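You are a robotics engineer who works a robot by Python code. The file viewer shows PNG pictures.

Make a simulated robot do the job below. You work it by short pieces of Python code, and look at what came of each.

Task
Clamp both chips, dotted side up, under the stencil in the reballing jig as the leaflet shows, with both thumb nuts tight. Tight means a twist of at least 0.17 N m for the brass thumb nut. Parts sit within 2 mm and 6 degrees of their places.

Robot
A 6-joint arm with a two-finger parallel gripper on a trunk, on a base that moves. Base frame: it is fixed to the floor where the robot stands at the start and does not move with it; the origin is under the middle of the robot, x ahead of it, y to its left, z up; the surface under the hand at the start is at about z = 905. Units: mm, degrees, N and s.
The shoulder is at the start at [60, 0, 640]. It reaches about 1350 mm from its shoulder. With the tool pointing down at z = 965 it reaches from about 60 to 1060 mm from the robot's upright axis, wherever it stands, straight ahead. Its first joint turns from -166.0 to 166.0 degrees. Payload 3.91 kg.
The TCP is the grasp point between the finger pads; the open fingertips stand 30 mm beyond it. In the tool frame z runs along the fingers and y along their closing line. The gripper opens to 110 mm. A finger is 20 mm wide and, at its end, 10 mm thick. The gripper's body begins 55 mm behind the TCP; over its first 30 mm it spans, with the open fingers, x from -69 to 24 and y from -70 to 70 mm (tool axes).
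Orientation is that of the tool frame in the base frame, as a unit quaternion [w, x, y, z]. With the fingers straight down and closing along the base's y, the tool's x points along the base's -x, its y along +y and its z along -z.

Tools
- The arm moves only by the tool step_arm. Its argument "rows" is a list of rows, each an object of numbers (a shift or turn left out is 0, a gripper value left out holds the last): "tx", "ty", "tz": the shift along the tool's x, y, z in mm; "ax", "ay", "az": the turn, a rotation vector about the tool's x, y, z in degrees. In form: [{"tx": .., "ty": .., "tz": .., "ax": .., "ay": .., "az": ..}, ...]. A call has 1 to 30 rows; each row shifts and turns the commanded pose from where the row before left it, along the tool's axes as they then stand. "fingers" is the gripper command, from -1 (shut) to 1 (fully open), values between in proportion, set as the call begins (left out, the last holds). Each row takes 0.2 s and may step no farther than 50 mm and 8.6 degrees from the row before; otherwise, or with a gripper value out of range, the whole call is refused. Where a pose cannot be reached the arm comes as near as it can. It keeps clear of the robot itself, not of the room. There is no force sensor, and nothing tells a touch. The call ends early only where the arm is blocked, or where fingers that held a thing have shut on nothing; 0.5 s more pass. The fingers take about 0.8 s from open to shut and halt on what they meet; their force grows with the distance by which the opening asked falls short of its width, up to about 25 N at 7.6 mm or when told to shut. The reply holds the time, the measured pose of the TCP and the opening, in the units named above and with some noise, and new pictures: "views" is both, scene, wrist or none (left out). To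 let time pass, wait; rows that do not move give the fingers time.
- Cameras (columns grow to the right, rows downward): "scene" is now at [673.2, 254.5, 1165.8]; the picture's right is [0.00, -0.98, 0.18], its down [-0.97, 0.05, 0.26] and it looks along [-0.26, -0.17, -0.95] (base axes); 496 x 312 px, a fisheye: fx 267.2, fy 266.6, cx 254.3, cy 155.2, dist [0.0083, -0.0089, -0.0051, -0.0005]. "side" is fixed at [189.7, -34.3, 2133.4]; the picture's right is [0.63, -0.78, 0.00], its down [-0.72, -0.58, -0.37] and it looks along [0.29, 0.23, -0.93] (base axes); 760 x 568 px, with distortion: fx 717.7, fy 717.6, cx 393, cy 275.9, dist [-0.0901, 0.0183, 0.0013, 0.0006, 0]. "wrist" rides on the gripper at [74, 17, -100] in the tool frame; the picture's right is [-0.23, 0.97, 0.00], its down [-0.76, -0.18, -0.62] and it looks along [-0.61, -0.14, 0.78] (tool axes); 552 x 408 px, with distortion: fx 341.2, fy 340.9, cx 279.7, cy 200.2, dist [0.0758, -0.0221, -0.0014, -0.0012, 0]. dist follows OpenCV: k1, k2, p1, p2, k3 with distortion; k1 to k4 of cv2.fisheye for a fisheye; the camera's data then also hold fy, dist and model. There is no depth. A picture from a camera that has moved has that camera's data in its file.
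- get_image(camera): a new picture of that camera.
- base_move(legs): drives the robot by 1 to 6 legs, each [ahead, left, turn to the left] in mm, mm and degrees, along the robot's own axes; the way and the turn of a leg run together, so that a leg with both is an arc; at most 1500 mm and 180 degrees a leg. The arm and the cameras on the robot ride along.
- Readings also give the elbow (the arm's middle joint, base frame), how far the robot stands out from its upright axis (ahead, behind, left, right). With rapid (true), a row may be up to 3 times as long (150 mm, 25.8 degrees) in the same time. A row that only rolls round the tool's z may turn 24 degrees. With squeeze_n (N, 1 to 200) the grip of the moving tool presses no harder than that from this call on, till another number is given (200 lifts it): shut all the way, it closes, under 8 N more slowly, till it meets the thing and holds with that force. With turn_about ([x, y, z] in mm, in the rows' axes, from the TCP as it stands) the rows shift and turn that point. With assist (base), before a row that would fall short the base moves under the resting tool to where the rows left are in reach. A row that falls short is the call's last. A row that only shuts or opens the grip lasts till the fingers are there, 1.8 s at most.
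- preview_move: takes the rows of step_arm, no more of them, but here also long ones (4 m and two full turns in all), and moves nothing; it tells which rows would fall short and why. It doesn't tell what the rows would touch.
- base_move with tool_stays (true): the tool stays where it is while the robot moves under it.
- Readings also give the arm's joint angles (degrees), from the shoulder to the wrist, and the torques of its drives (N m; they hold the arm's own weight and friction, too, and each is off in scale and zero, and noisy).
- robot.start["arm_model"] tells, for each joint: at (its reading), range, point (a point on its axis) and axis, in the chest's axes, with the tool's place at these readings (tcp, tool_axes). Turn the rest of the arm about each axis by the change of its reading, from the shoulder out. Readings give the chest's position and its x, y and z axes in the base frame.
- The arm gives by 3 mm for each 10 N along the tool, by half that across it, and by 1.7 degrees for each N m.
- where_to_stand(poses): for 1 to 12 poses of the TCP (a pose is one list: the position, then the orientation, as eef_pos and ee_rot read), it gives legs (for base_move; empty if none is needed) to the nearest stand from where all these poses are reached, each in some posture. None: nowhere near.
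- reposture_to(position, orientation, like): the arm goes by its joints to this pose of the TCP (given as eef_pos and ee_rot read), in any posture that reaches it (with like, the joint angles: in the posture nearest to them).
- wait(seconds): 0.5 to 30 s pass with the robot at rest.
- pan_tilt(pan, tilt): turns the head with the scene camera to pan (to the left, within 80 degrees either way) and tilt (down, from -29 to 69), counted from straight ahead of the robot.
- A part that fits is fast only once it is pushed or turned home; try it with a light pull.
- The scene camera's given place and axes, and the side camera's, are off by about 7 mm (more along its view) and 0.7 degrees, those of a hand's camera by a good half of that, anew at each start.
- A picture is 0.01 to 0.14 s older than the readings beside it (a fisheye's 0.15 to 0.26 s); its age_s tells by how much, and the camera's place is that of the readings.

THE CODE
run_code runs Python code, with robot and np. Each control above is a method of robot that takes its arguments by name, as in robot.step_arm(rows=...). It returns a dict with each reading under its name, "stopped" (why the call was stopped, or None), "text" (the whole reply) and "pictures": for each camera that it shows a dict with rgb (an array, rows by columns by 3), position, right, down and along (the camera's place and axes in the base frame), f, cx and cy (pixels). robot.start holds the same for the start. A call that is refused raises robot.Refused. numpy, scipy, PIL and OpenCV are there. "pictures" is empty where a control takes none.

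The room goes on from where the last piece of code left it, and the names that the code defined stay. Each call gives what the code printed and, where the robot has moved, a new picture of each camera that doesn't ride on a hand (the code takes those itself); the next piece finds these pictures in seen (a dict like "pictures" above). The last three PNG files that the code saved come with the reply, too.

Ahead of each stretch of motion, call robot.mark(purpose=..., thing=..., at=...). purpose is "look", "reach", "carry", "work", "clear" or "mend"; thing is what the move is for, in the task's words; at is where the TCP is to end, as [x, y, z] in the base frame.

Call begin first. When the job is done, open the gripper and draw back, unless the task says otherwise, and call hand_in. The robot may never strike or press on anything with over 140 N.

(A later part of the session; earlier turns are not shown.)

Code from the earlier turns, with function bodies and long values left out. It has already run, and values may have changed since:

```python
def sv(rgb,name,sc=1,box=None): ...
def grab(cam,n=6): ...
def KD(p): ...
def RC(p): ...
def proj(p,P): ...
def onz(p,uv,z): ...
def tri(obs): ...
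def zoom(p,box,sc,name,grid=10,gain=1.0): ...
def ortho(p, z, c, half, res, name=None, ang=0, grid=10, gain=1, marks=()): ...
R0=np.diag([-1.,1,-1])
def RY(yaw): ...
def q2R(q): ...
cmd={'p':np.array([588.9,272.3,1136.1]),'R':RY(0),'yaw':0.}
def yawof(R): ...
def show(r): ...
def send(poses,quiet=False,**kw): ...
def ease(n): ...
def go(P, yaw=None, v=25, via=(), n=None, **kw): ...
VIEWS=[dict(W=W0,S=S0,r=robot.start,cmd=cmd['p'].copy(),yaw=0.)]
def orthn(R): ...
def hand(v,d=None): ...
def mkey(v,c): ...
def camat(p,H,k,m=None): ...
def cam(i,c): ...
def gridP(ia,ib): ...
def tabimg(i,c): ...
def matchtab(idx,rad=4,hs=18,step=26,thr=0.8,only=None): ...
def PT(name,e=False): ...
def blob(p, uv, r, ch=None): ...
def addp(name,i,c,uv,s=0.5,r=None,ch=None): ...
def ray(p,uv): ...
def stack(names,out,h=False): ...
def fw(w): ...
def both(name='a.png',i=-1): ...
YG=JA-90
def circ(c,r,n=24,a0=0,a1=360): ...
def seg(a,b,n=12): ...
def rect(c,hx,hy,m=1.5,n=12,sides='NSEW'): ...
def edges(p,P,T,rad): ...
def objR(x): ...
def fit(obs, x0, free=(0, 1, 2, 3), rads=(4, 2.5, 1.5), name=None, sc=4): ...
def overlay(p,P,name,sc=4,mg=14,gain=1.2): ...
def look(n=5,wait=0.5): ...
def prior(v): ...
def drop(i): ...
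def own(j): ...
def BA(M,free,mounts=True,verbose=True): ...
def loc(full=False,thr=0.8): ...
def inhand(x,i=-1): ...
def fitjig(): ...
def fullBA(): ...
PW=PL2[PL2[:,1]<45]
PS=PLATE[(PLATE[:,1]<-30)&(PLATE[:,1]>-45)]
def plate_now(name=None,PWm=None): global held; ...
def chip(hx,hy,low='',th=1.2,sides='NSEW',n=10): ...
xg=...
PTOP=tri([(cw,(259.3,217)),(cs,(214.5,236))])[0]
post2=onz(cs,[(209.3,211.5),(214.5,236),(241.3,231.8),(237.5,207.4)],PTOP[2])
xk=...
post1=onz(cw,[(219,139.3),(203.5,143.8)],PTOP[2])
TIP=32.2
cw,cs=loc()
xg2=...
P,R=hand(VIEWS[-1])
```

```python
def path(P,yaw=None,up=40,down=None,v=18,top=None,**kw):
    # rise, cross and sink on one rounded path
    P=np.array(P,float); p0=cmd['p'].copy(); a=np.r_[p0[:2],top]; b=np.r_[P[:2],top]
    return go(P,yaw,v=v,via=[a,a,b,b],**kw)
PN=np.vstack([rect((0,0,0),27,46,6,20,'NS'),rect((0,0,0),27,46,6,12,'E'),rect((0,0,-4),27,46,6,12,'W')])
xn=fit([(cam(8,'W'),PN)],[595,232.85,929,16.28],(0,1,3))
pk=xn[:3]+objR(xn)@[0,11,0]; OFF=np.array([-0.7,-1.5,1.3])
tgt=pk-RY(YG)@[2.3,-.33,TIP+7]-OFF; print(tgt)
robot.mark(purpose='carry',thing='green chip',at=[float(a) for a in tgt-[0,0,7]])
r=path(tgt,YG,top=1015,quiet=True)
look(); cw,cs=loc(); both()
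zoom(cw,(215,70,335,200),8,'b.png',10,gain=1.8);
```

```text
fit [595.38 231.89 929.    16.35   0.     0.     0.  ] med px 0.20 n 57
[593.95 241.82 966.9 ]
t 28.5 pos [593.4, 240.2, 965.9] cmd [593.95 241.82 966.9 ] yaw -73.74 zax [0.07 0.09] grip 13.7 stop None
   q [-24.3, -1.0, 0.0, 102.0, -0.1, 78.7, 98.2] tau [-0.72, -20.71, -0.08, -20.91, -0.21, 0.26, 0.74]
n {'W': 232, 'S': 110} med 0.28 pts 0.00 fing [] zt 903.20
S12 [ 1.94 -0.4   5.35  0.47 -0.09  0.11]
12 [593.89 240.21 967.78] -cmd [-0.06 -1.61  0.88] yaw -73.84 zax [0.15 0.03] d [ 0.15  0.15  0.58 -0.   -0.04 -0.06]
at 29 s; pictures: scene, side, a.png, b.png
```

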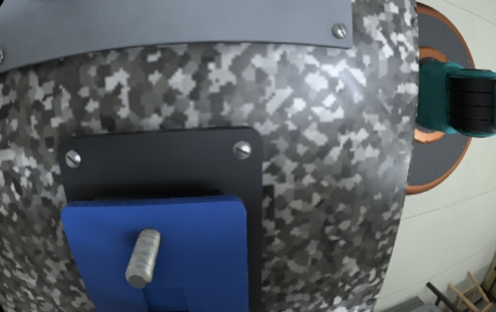

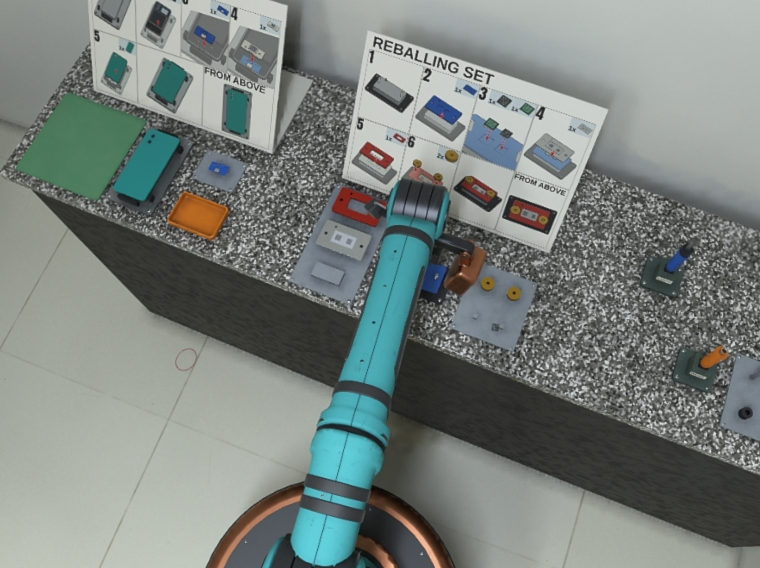

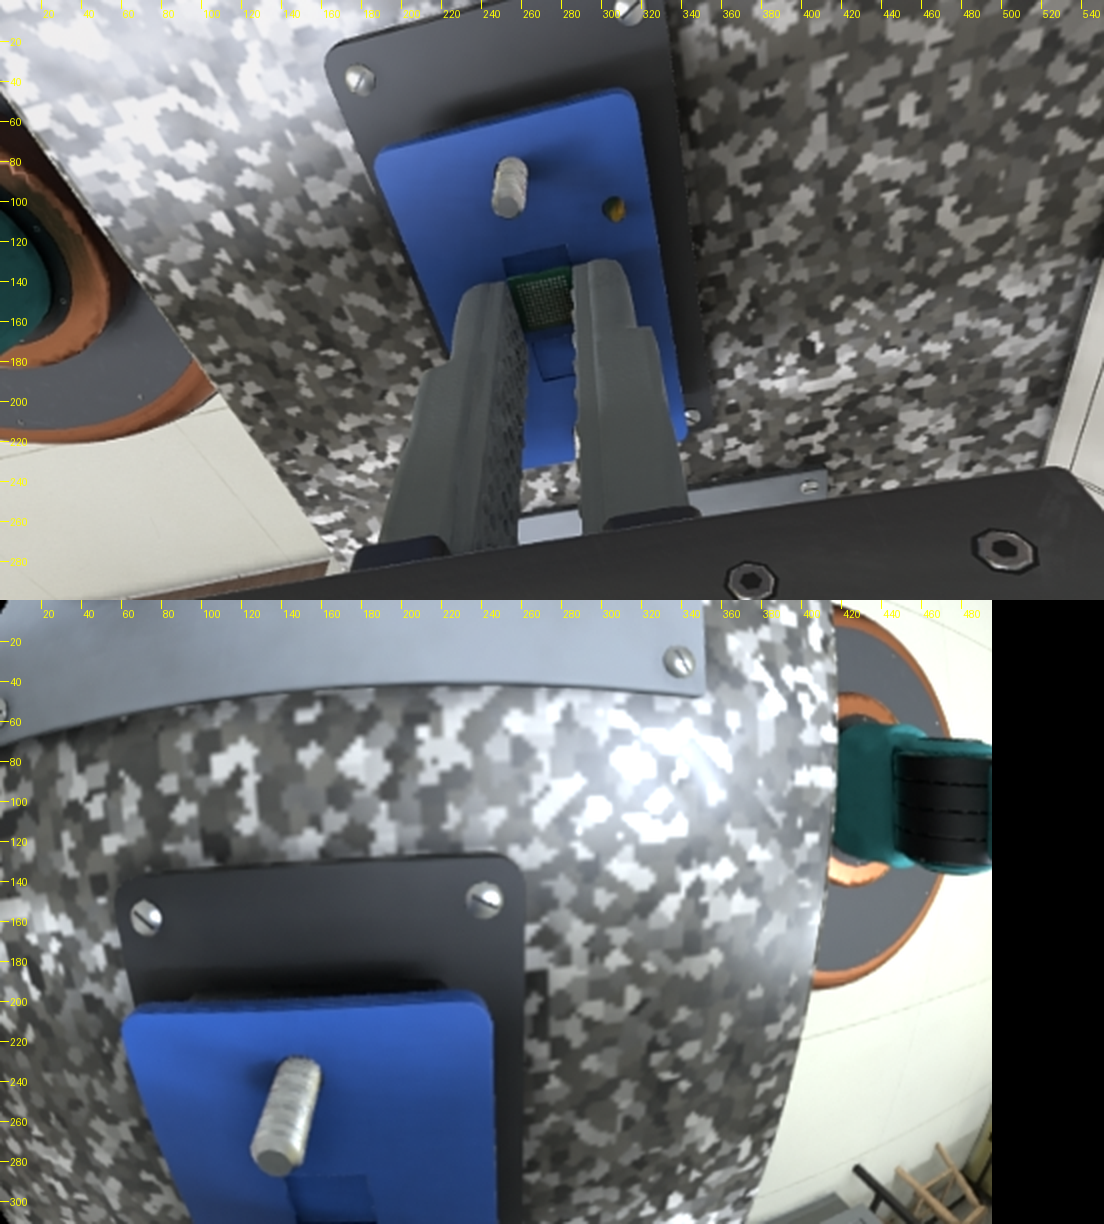

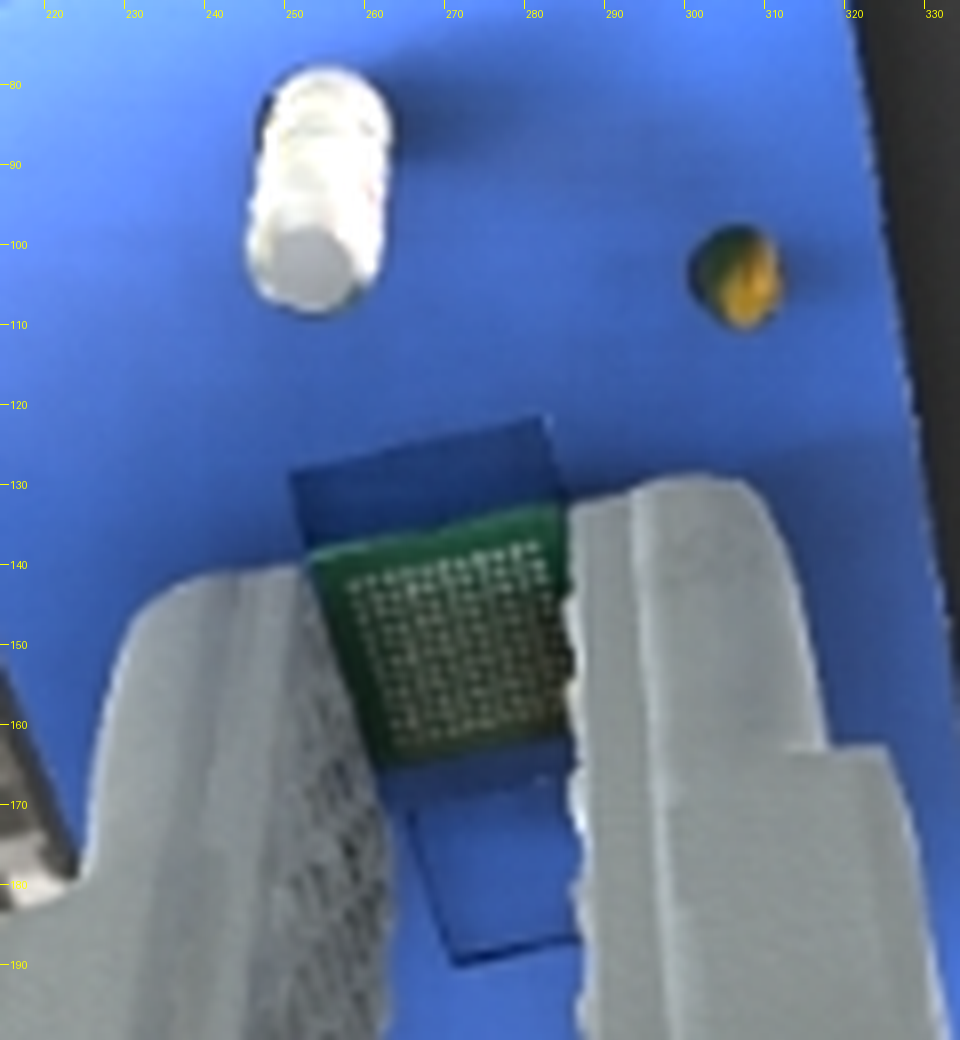

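```python
NS=rect((0,0,0),27,46,6,30,'NS')
PKG=rect((0,11,0),7.5,7.5,1.5,10)
xn=fit([(cw,np.vstack([NS[NS[:,1]>16],rect((0,0,-4),27,46,6,12,'W')])),(cs,np.vstack([NS[NS[:,1]<-8],rect((0,0,0),27,46,6,12,'E')]))],[595,232.85,929,16.28],(0,1,2,3),rads=(2,1.5),name='a.png')
pk=xn[:3]+objR(xn)@[0,11,0]
P,R=hand(VIEWS[-1]); print('pocket in tool',(pk-P)@R)
print('pocket corners',(onz(cw,[(250.6,128.2),(282.3,121.3)],xn[2])-xn[:3])@objR(xn))
x=fit([(cw,chip(7,7,'W',1.2,'SEW'))],[*(P+R@[2.3,-.33,31]),16.2],(0,1,3),rads=(2,1.5),name='b.png',sc=10); hg=(x[:3]-P)@R; print('chip',hg,'chip-pocket',x[:3]-pk)
for i in(3,4):
    c=cam(i,'W'); xx=fit([(c,PW),(cam(i,'S'),PS)],[495.1,362.9,920.5,16.24],range(6))
    ortho(c,xx[2],xx,(11,22),0.04,'t%d.bmp'%i,ang=xx[3],grid=1,gain=1.5)
stack(['t3.bmp','t4.bmp'],'c.png')
```

```text
fit [595.01 232.88 929.31  16.17   0.     0.     0.  ] med px 0.11 n 56
pocket in tool [ 3.65 -1.07 38.47]
pocket corners [[-7.17 18.69  0.  ]
 [ 7.28 18.65  0.  ]]
fit [592.91 242.43 936.78  15.75   0.     0.     0.  ] med px 0.12 n 29
chip [ 2.41 -0.41 31.  ] chip-pocket [ 0.96 -1.01  7.47]
fit [495.01 362.74 920.23  16.17  -0.08   0.12   0.  ] med px 0.10 n 128
fit [495.14 363.33 921.14  16.18  -0.18   0.07   0.  ] med px 0.14 n 121
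at 29 s; pictures: a.png, b.png, c.png
```

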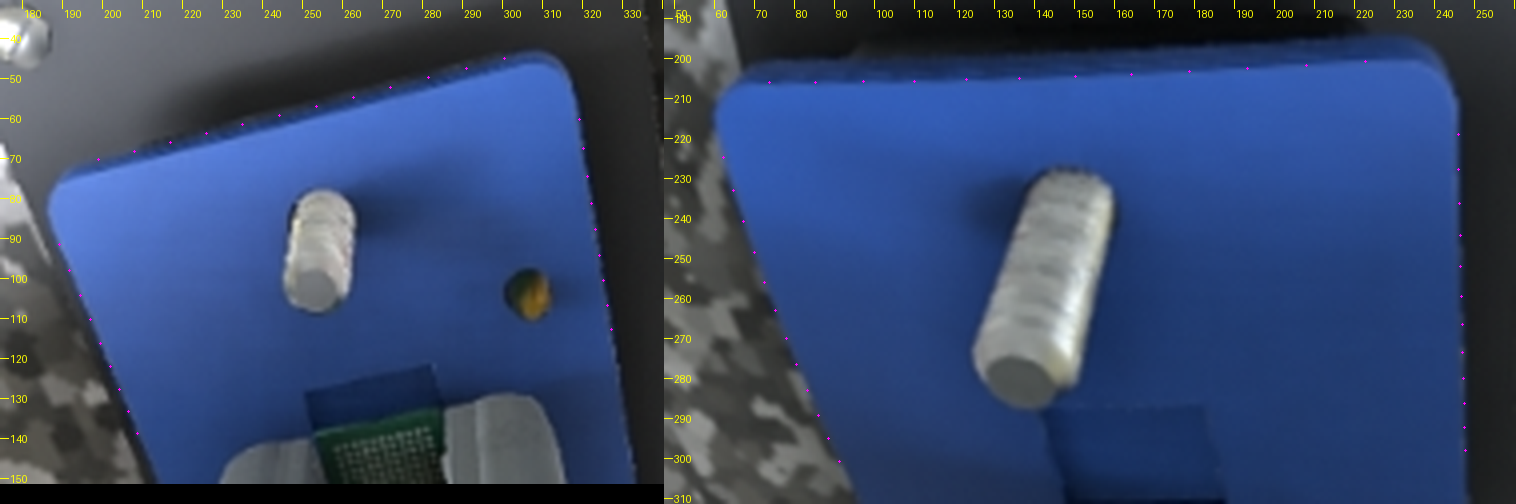

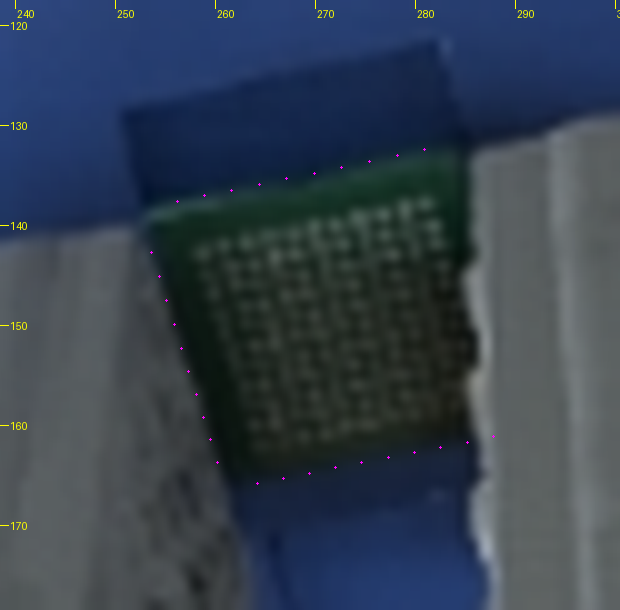

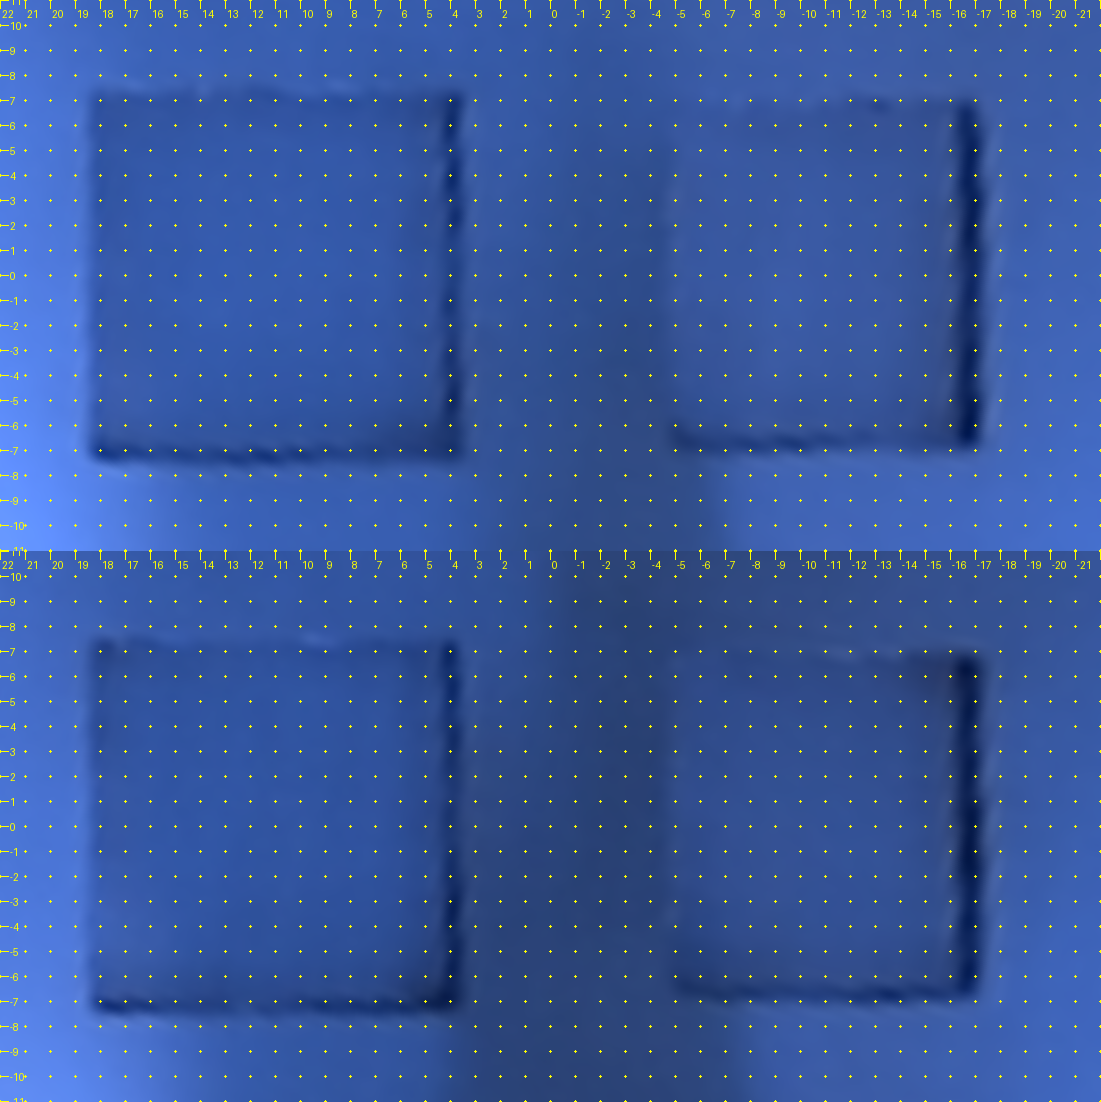

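```python
pk=xn[:3]+objR(xn)@[0,11.1,0]; pk[2]=929.2
def chiperr(h,pk):
    P,R=hand(VIEWS[-1]); e=P+R@[h[0],h[1],TIP]-pk; print('chip bottom - pocket rim',e,'local',e@objR(xn)); return e
hg=np.array([2.4,-0.37]); e=chiperr(hg,pk)
r=go(cmd['p']-e+[0,0,1.2],n=3,quiet=True)
look(); cw,cs=loc(); e=chiperr(hg,pk)
zoom(cw,(235,110,305,185),12,'b.png',10,gain=1.8);
```

```text
chip bottom - pocket rim [ 1.04 -1.11  6.38] local [ 0.69 -1.35  6.38]
t 29.9 pos [592.5, 241.3, 961.4] cmd [592.91 242.93 961.72] yaw -73.74 zax [0.07 0.09] grip 13.7 stop None
   q [-24.5, -1.0, 0.0, 102.5, -0.1, 78.2, 98.4] tau [-0.36, -20.52, -0.3, -20.52, -0.14, 0.27, 0.77]
n {'W': 224, 'S': 101} med 0.28 pts 0.00 fing [] zt 903.20
S13 [ 1.93 -0.39  5.36  0.47 -0.09  0.11]
13 [592.79 241.72 962.83] -cmd [-0.12 -1.21  1.11] yaw -73.84 zax [0.15 0.03] d [ 0.13  0.07  0.32 -0.03 -0.01 -0.06]
chip bottom - pocket rim [-0.06  0.4   1.42] local [0.05 0.4  1.42]
at 30 s; pictures: scene, side, b.png
```

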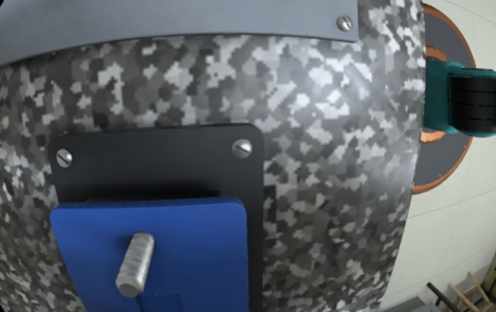

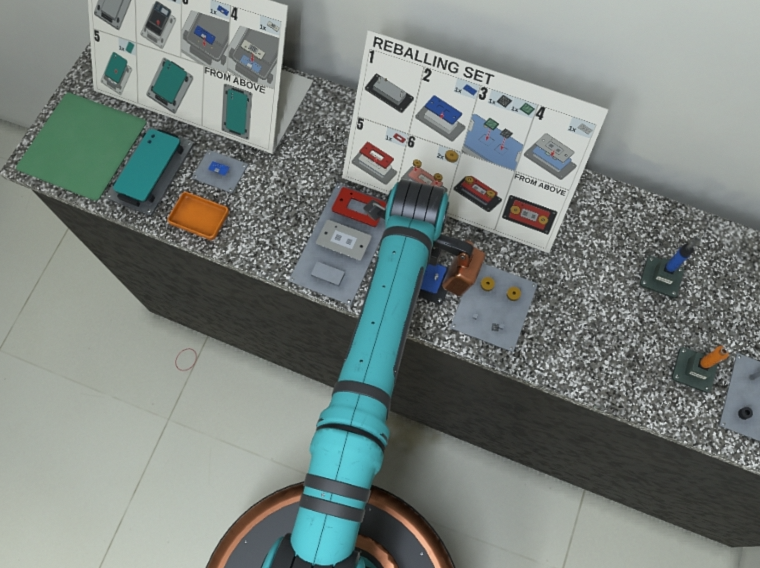

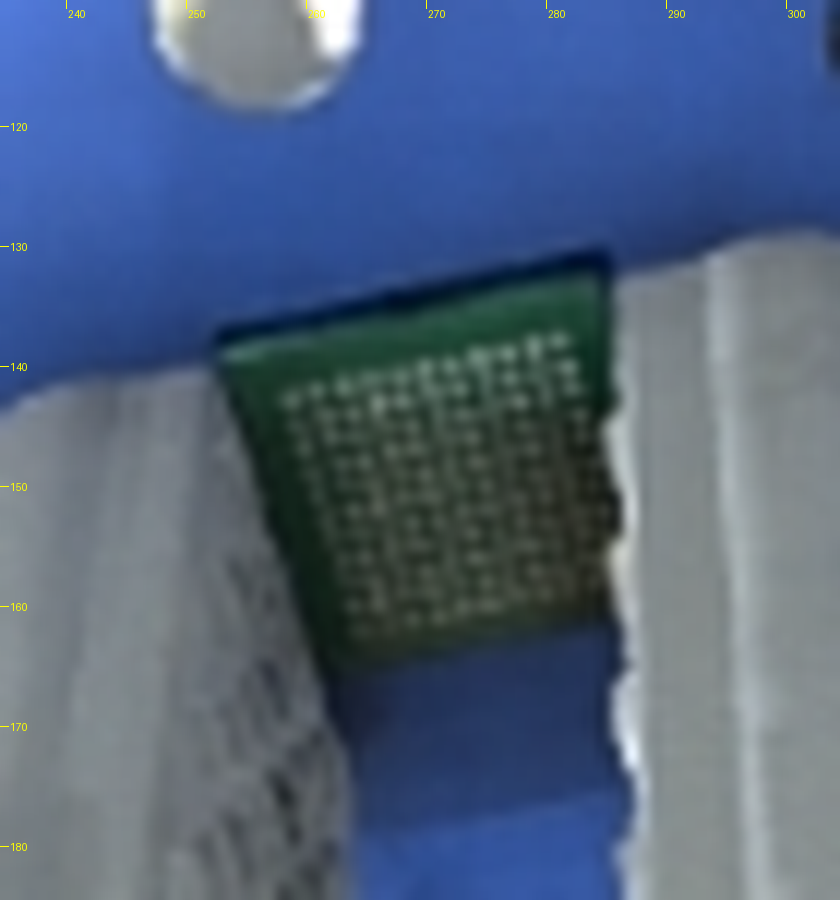

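```python
r=go(cmd['p']+objR(xn)@[-0.05,-0.27,-1.25],n=1,quiet=True)
look(); cw,cs=loc(); e=chiperr(hg,pk)
ortho(cw,929.2,pk,(11,11),0.03,'b.png',ang=xn[3],grid=1,gain=2);
```

```text
t 30.8 pos [592.3, 240.5, 960.8] cmd [592.94 242.66 960.47] yaw -73.74 zax [0.07 0.09] grip 13.7 stop None
   q [-24.4, -1.0, 0.0, 102.6, -0.1, 78.1, 98.4] tau [-0.59, -20.63, -0.43, -20.95, -0.24, 0.16, 0.84]
n {'W': 231, 'S': 97} med 0.31 pts 0.00 fing [] zt 903.20
S14 [ 1.92 -0.38  5.36  0.47 -0.09  0.11]
14 [593.05 241.23 961.52] -cmd [ 0.11 -1.43  1.05] yaw -73.84 zax [0.15 0.03] d [ 0.05  0.17 -0.11  0.   -0.   -0.06]
chip bottom - pocket rim [ 0.19 -0.09  0.12] local [ 0.16 -0.14  0.12]
at 31 s; pictures: scene, side, b.png
```

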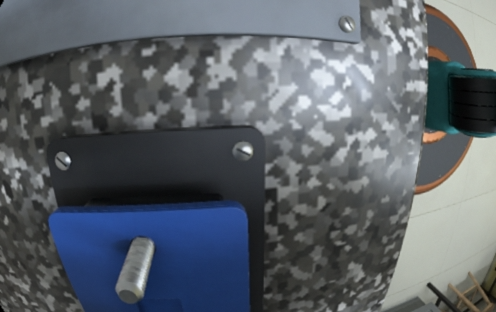

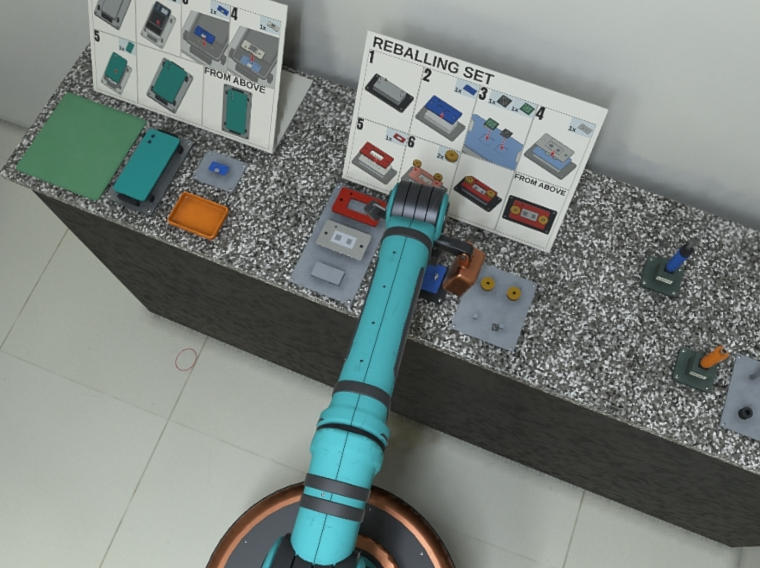

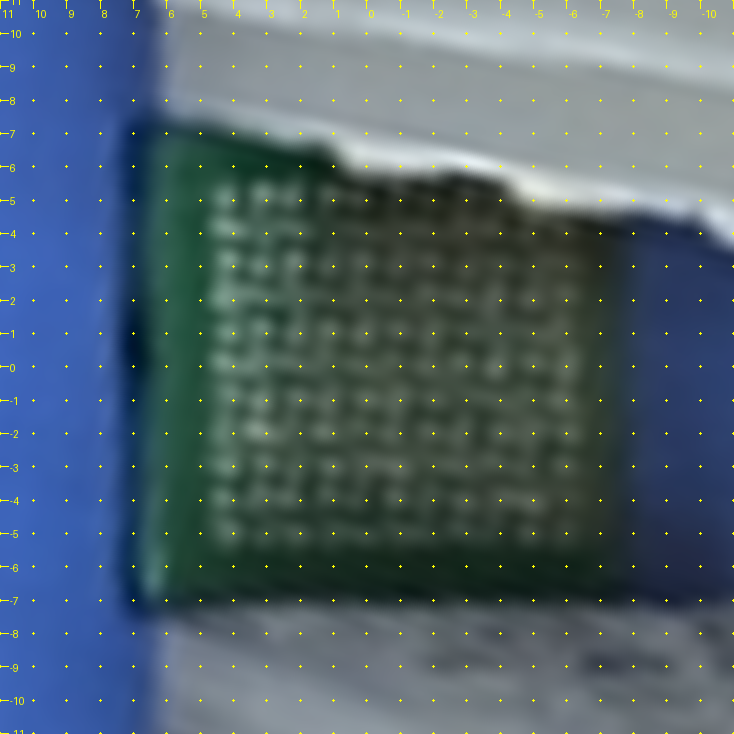

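```python
robot.mark(purpose='clear',thing='green chip',at=[float(a) for a in cmd['p']])
r=send([(cmd['p'],cmd['R'])],fingers=fw(19),quiet=True)
look(); cw,cs=loc()
ortho(cw,929.2,pk,(11,11),0.03,'b.png',ang=xn[3],grid=1,gain=2);
x=fit([(cw,chip(7,7,'',1.2,'SEW'))],[*pk+[0,0,.2],16.2],(0,1,3),rads=(2,1.5)); print((x[:3]-pk)@objR(xn))
```

```text
t 31.8 pos [591.2, 241.5, 960.4] cmd [592.94 242.66 960.47] yaw -73.74 zax [0.16 0.02] grip 19.4 stop None
   q [-24.5, -1.1, 0.0, 102.7, -0.1, 78.1, 98.4] tau [-0.75, -20.1, 0.13, -20.92, -0.26, 0.26, 0.76]
n {'W': 216, 'S': 98} med 0.30 pts 0.00 fing [] zt 903.20
S15 [ 1.92 -0.39  5.36  0.47 -0.09  0.1 ]
15 [592.12 241.43 961.35] -cmd [-0.82 -1.23  0.88] yaw -73.84 zax [ 0.08 -0.02] d [ 0.33 -0.3   0.25 -0.01 -0.   -0.05]
fit [592.31 243.33 929.4   16.26   0.     0.     0.  ] med px 0.21 n 26
[ 0.32 -0.31  0.2 ]
at 32 s; pictures: scene, side, b.png
```

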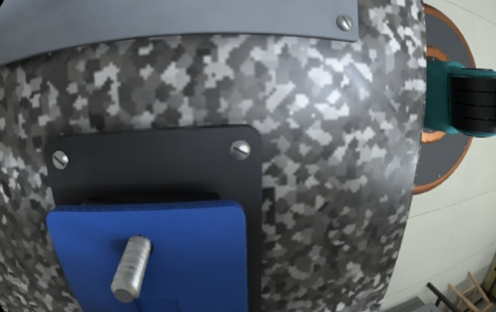

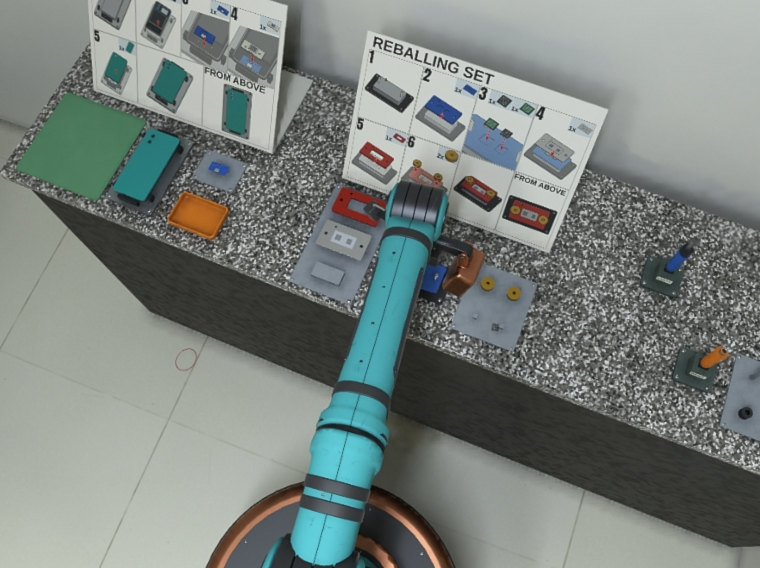

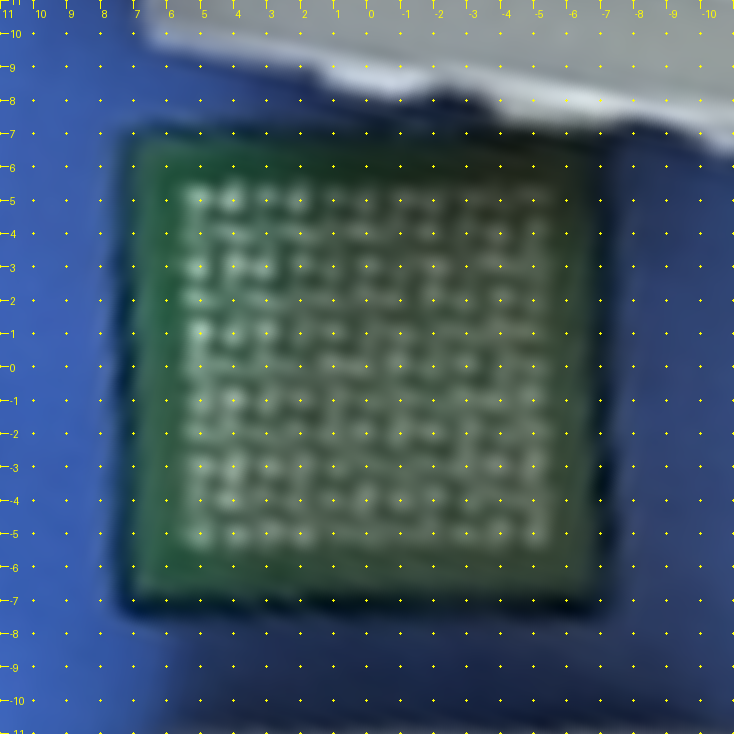

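```python
OFF=np.array([-0.3,-1.6,1.4])
YK=xk[3]-90
tgt=np.r_[xk[:2],907.2]-RY(YK)@[-6.0,-.35,TIP+12]-OFF; print(tgt)
robot.mark(purpose='reach',thing='black chip',at=[float(a) for a in tgt-[0,0,12]])
r=path(tgt,YK,top=1012,quiet=True)
look(); cw,cs=loc(); both()
xk=fit([(cw,chip(6.5,5.75,'WN',1.0,'NSW')),(cw,chip(6.5,5.75,'WN',1.0,'E')[:3])],xk,(0,1,3),name='b.png',sc=10)
P,R=hand(VIEWS[-1]); print('chip',(xk[:3]-P)@R,'tip z',P[2]-TIP,'post',(post2-P)@R)
```

```text
[601.11  70.55 950.  ]
t 36.5 pos [601.2, 69.7, 950.0] cmd [601.11  70.55 950.  ] yaw -60.51 zax [0.12 0.2 ] grip 19.4 stop None
   q [-7.3, -4.6, 0.0, 107.5, 0.1, 76.9, 67.8] tau [-0.33, -16.93, 0.12, -21.14, -0.21, 0.22, 0.79]
n {'W': 24, 'S': 43} med 0.39 pts 0.00 fing [] zt 903.20
S16 [ 1.54 -0.98  5.39  0.35 -0.13  0.16]
16 [601.09  69.03 951.3 ] -cmd [-0.02 -1.52  1.3 ] yaw -60.53 zax [0.09 0.17] d [-0.4  -0.36  0.06 -0.01  0.01 -0.07]
fit [605.72  63.44 908.21  12.38   0.     0.     0.  ] med px 0.27 n 19
chip [-7.22  1.16 43.08] tip z 919.1040898391209 post [[-21.35   4.01  35.35]
 [-13.58   5.82  35.37]
 [-11.67  -1.63  35.35]
 [-19.39  -3.46  35.34]]
at 36 s; pictures: scene, side, a.png, b.png
```

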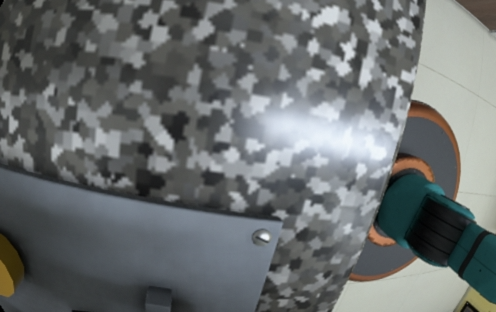

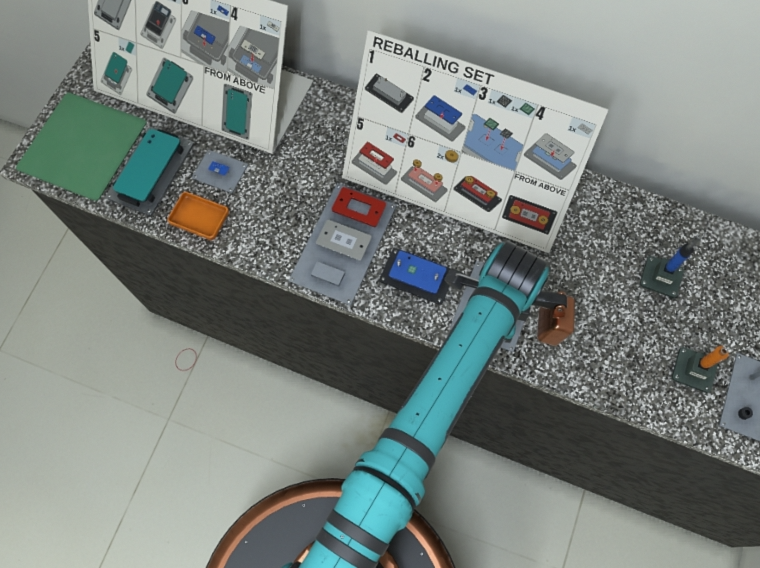

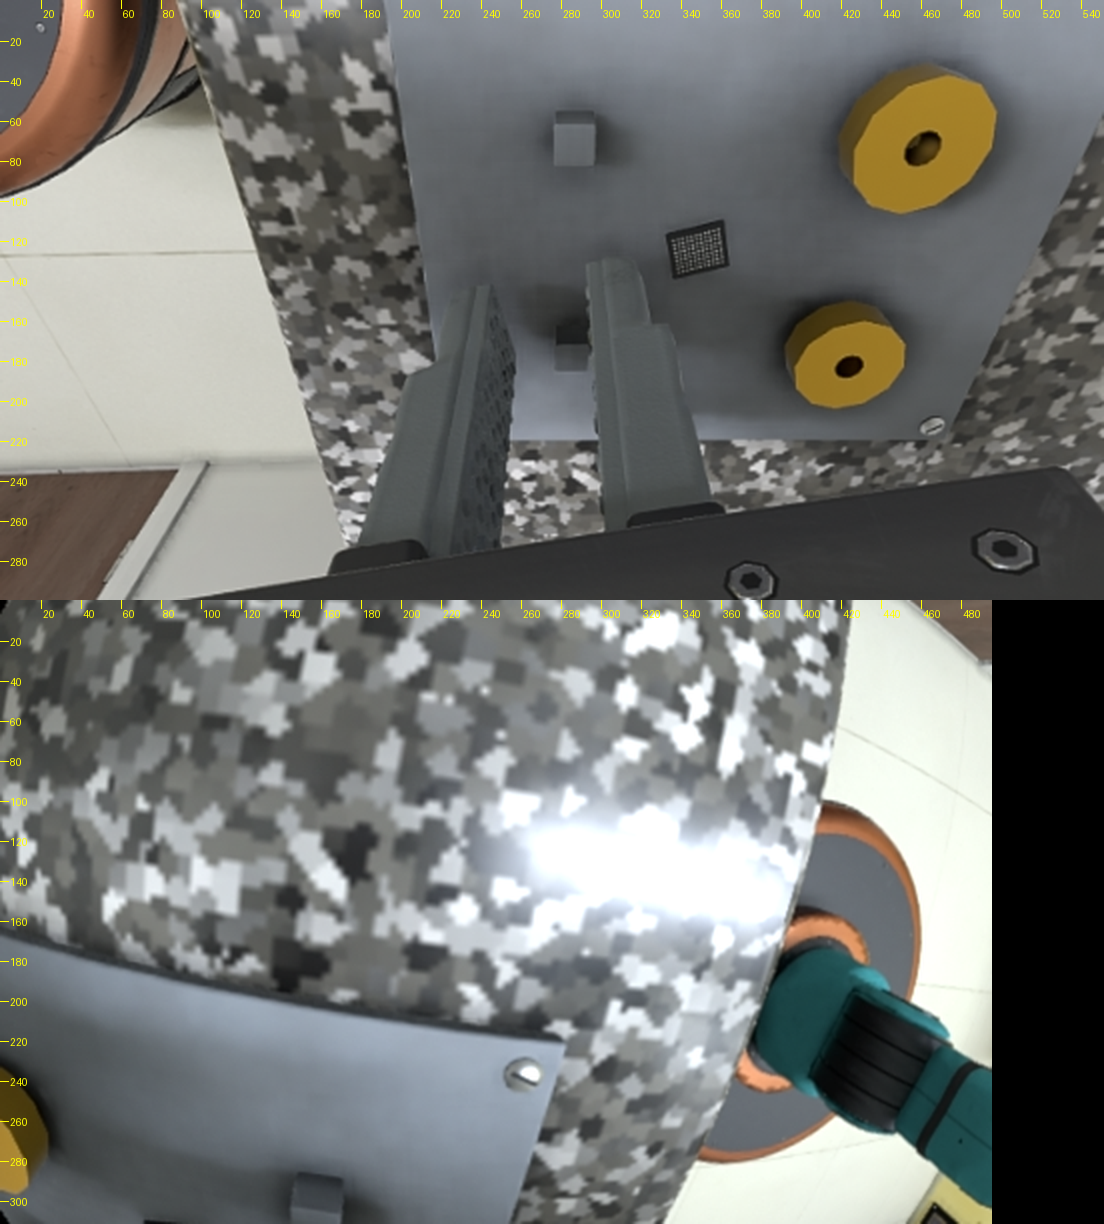

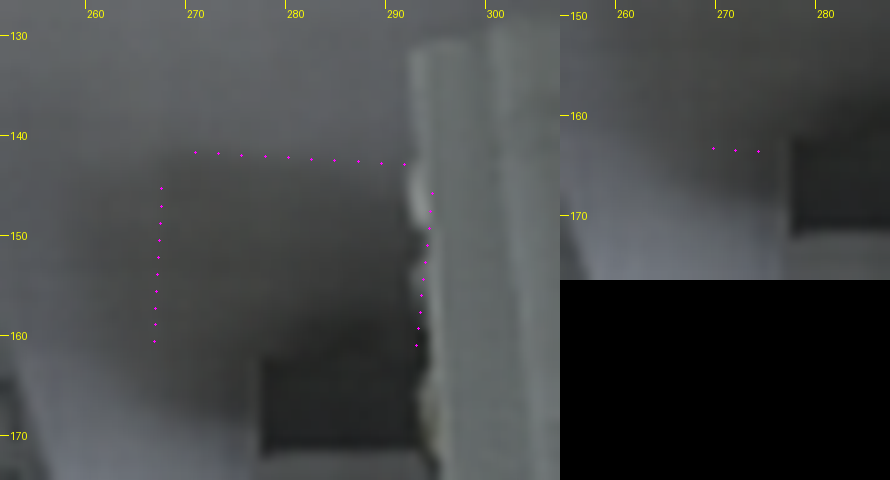

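```python
c0=onz(cw,(348,124),908.2)
xk=fit([(cw,chip(6.5,5.75,'WS',1.0))],[*c0,29.6],(0,1,3,6),name='b.png',sc=12)
P,R=hand(VIEWS[-1]); print('chip',(xk[:3]-P)@R)
print('post2',(post2-xk[:3])@objR(xk),'nuts',[(PT(k)-xk[:3])@objR(xk) for k in('n1','n2')])
D2=grab('side',5); zoom(D2,(280,170,560,360),5,'a.png',20);
```

```text
fit [631.27  86.41 908.2   31.04   0.     0.    -0.05] med px 0.08 n 40
chip [ 0.22 34.7  43.2 ]
post2 [[-31.3  -20.72   7.72]
 [-29.28 -13.     7.72]
 [-36.67 -10.9    7.72]
 [-38.71 -18.56   7.72]] nuts [array([41.68, 15.43, 11.14]), array([ 28.73, -33.25,  10.77])]
at 36 s; pictures: b.png, a.png
```

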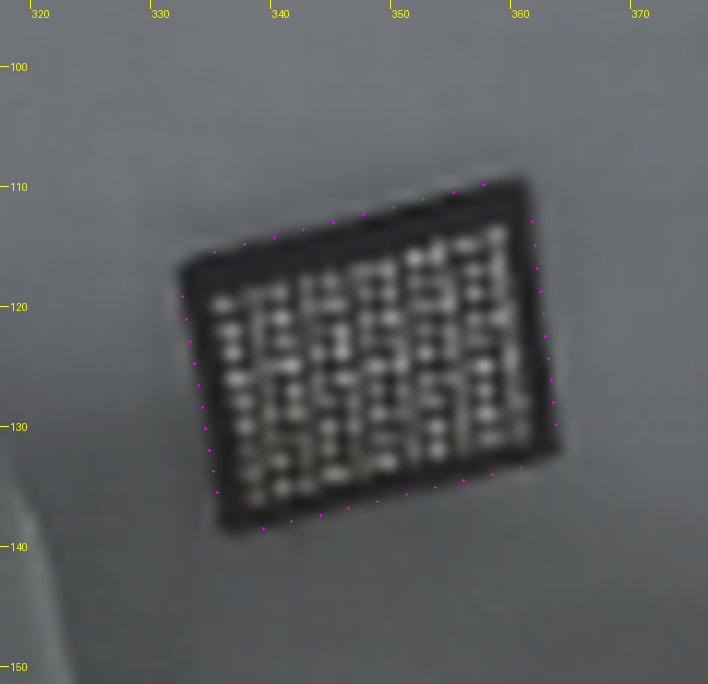

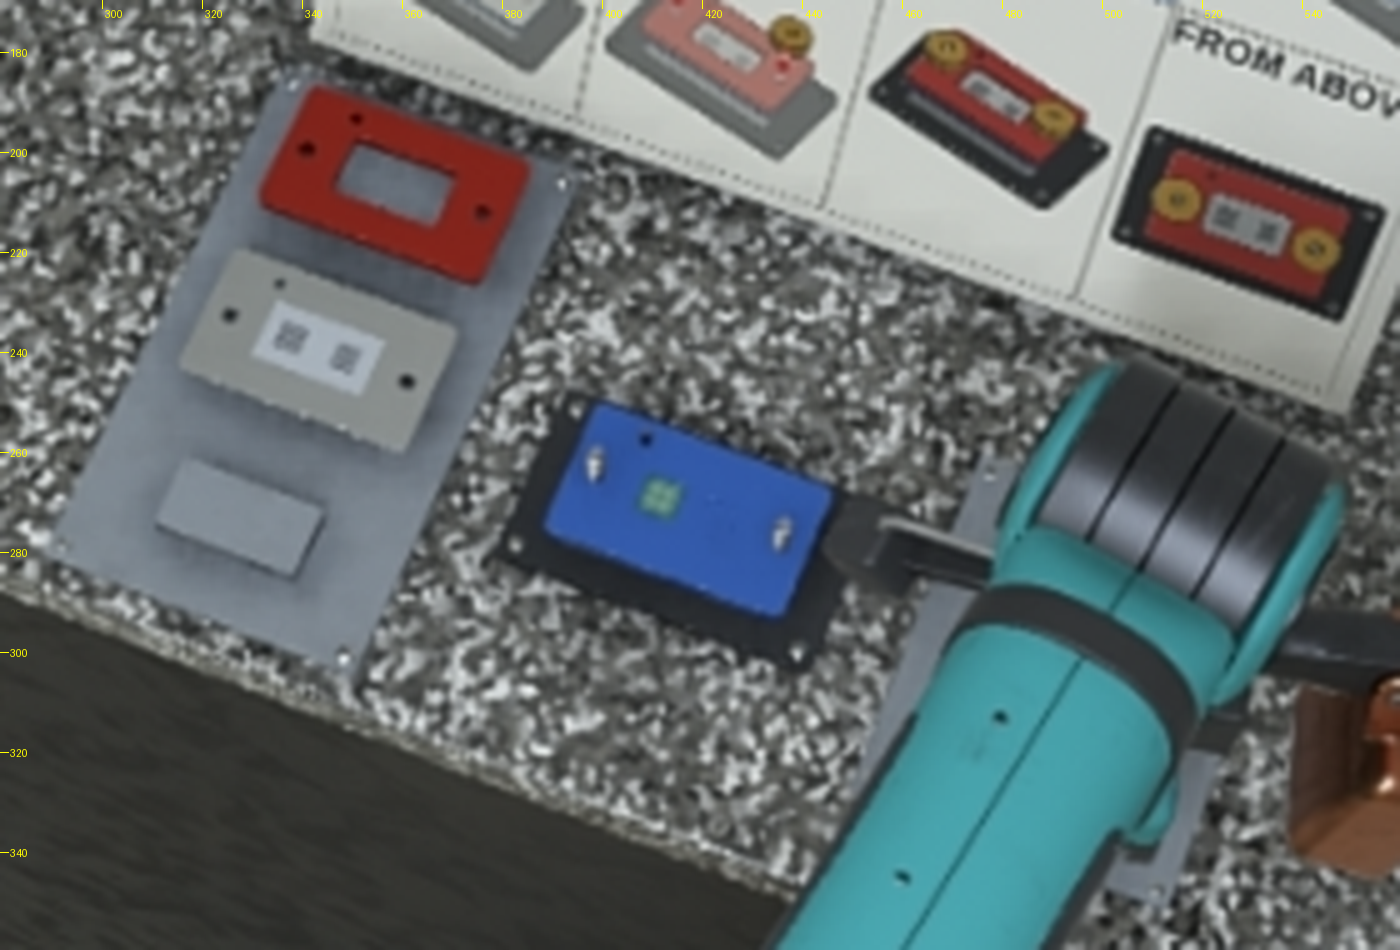

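```python
YK=xk[3]-90+0.1
tgt=np.r_[xk[:2],907.2]-RY(YK)@[-1.0,-.35,TIP+3.5]-OFF; print(tgt)
robot.mark(purpose='reach',thing='black chip',at=[float(a) for a in tgt-[0,0,3.5]])
r=go(tgt,YK,v=9,via=[tgt+[0,0,13],tgt+[0,0,10]],quiet=True)
look(); cw,cs=loc()
xk2=fit([(cw,chip(6.5,5.75,'WN',1.0))],xk,(0,1,3),name='b.png',sc=10)
P,R=hand(VIEWS[-1]); print('chip',(xk2[:3]-P)@R,'tip z',P[2]-TIP)
```

```text
[631.35  89.05 941.5 ]
t 38.3 pos [629.7, 88.6, 942.5] cmd [631.35  89.05 941.5 ] yaw -59.08 zax [-0.1   0.06] grip 19.4 stop None
   q [-8.8, -1.5, 0.0, 105.1, 0.0, 76.3, 67.8] tau [-0.16, -20.36, -0.22, -20.79, -0.35, 0.13, 0.77]
n {'W': 48, 'S': 50} med 0.38 pts 0.00 fing [] zt 903.20
S17 [ 1.41 -0.85  5.36  0.45 -0.09  0.18]
17 [630.1   87.52 942.79] -cmd [-1.25 -1.53  1.29] yaw -59.00 zax [-0.07  0.07] d [ 0.03 -0.25  0.08 -0.04 -0.03  0.  ]
fit [632.11  86.86 908.2   30.9    0.     0.    -0.05] med px 0.13 n 37
chip [-1.66  1.4  34.58] tip z 910.5866789665148
at 38 s; pictures: scene, side, b.png
```

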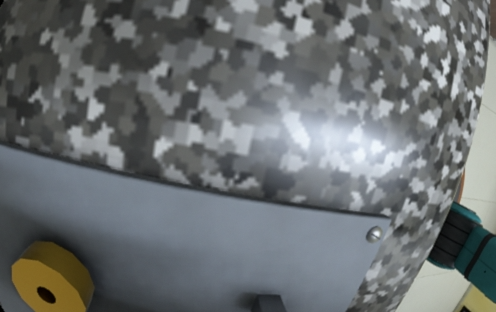

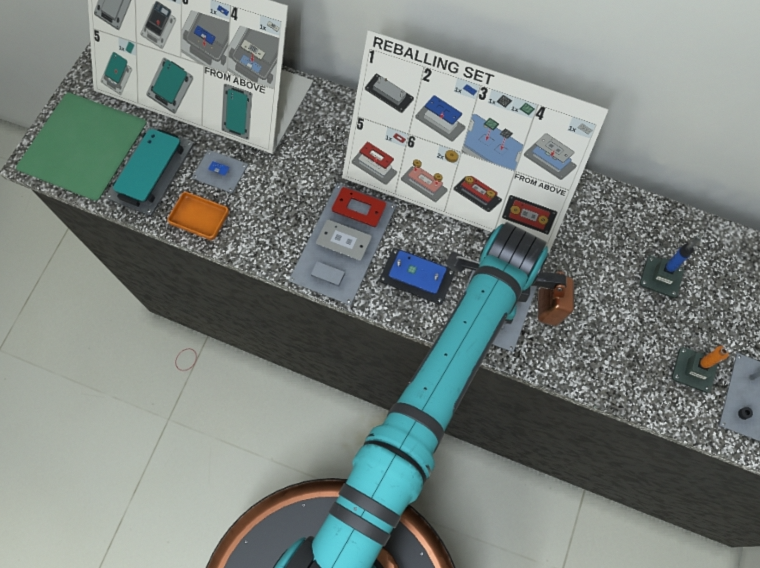

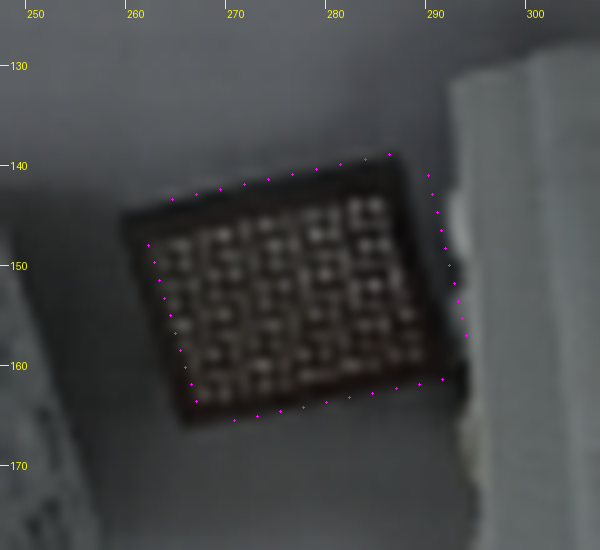

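```python
r=go(cmd['p']+cmd['R']@[-0.3,0.8,4.8],n=2)
r=send([(cmd['p'],cmd['R'])],fingers=-1,squeeze_n=10,quiet=True)
look(); cw,cs=loc()
P,R=hand(VIEWS[-1]); print('tip z',P[2]-TIP)
def toolcam(i=-1,c='W'): i%=len(VIEWS); return camat(VIEWS[i][c],(np.zeros(3),R0),mkey(VIEWS[i],c))
ortho(toolcam(),-(TIP-1),(0,0),(11,11),0.03,'b.png',ang=90,grid=1,gain=2.2);
```

```text
t 39.0 pos [631.1, 88.1, 937.9] cmd [632.19  89.21 936.7 ] yaw -59.08 zax [0. 0.] grip 19.4 stop None
   q [-8.7, -1.3, 0.0, 105.3, 0.0, 75.9, 67.8] tau [0.87, -18.68, 0.01, -18.68, -0.37, 0.19, 0.79]
t 40.5 pos [631.6, 88.2, 937.9] cmd [632.19  89.21 936.7 ] yaw -59.08 zax [0. 0.] grip 12.4 stop None
   q [-8.7, -1.3, 0.0, 105.2, 0.0, 75.9, 67.8] tau [0.03, -18.2, 0.25, -19.57, -0.45, 0.18, 0.76]
n {'W': 52, 'S': 50} med 0.42 pts 0.00 fing [] zt 903.20
S18 [ 1.51 -0.82  5.38  0.45 -0.12  0.18]
18 [631.72  87.54 939.36] -cmd [-0.47 -1.66  2.66] yaw -58.96 zax [-0.    0.06] d [ 0.15 -0.26  0.32 -0.   -0.05  0.01]
tip z 907.1586082720805
at 41 s; pictures: scene, side, b.png
```

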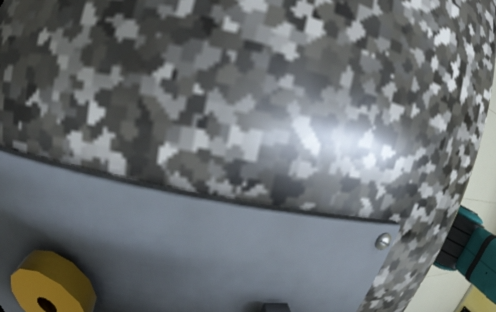

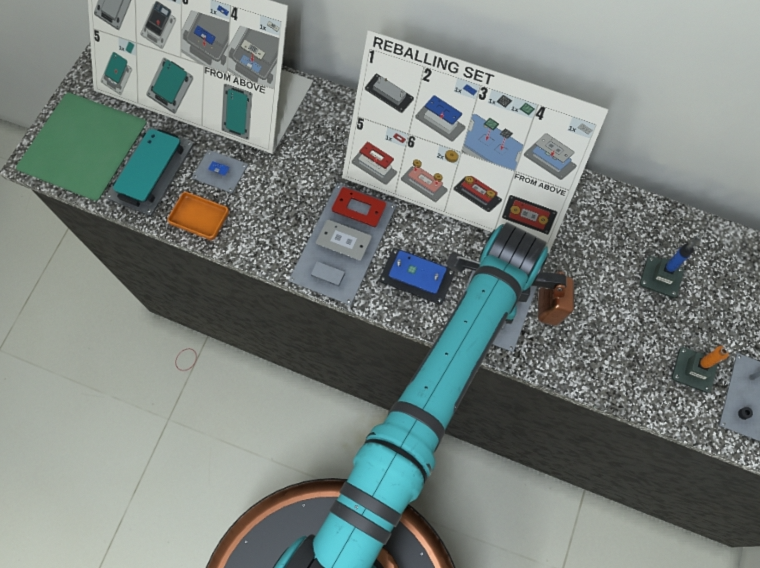

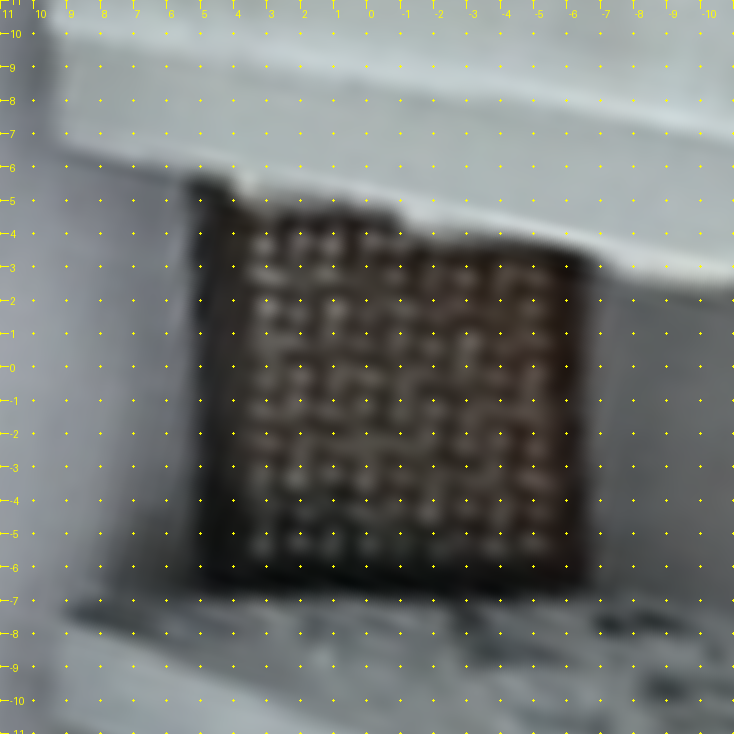

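```python
hk=np.array([-0.93,-0.35]); pkg=pk.copy()
pk=xn[:3]+objR(xn)@[0,-10.9,0]; pk[2]=929.2
OFF=np.array([-0.35,-1.4,1.1])
tgt=pk-RY(YG)@[*hk,TIP+3]-OFF
robot.mark(purpose='carry',thing='black chip',at=[float(a) for a in tgt-[0,0,3]])
r=path(tgt,YG,top=1015,quiet=True)
look(); cw,cs=loc(); e=chiperr(hk,pk); both()
ortho(toolcam(),-(TIP-1),(0,0),(11,11),0.03,'b.png',ang=90,grid=1,gain=2.2);
ortho(cw,929.2,xn[:3]+objR(xn)@[0,0.1,0],(11,22),0.03,'c.png',ang=xn[3],grid=1,gain=2);
```

```text
t 44.2 pos [596.8, 224.6, 964.3] cmd [598.47 224.8  963.3 ] yaw -73.90 zax [ 0.27 -0.21] grip 12.4 stop None
   q [-22.7, -1.3, 0.0, 102.6, -0.2, 78.4, 96.6] tau [-0.98, -20.75, -0.22, -21.6, -0.28, 0.22, 0.83]
n {'W': 210, 'S': 85} med 0.29 pts 0.00 fing [] zt 903.20
S19 [ 1.9  -0.43  5.39  0.45 -0.07  0.1 ]
19 [597.71 223.84 964.2 ] -cmd [-0.76 -0.96  0.9 ] yaw -73.78 zax [ 0.16 -0.11] d [ 0.11  0.14  0.01  0.04  0.03 -0.03]
chip bottom - pocket rim [-0.32  0.38  2.81] local [-0.2   0.46  2.81]
at 44 s; pictures: scene, side, a.png, b.png, c.png
```

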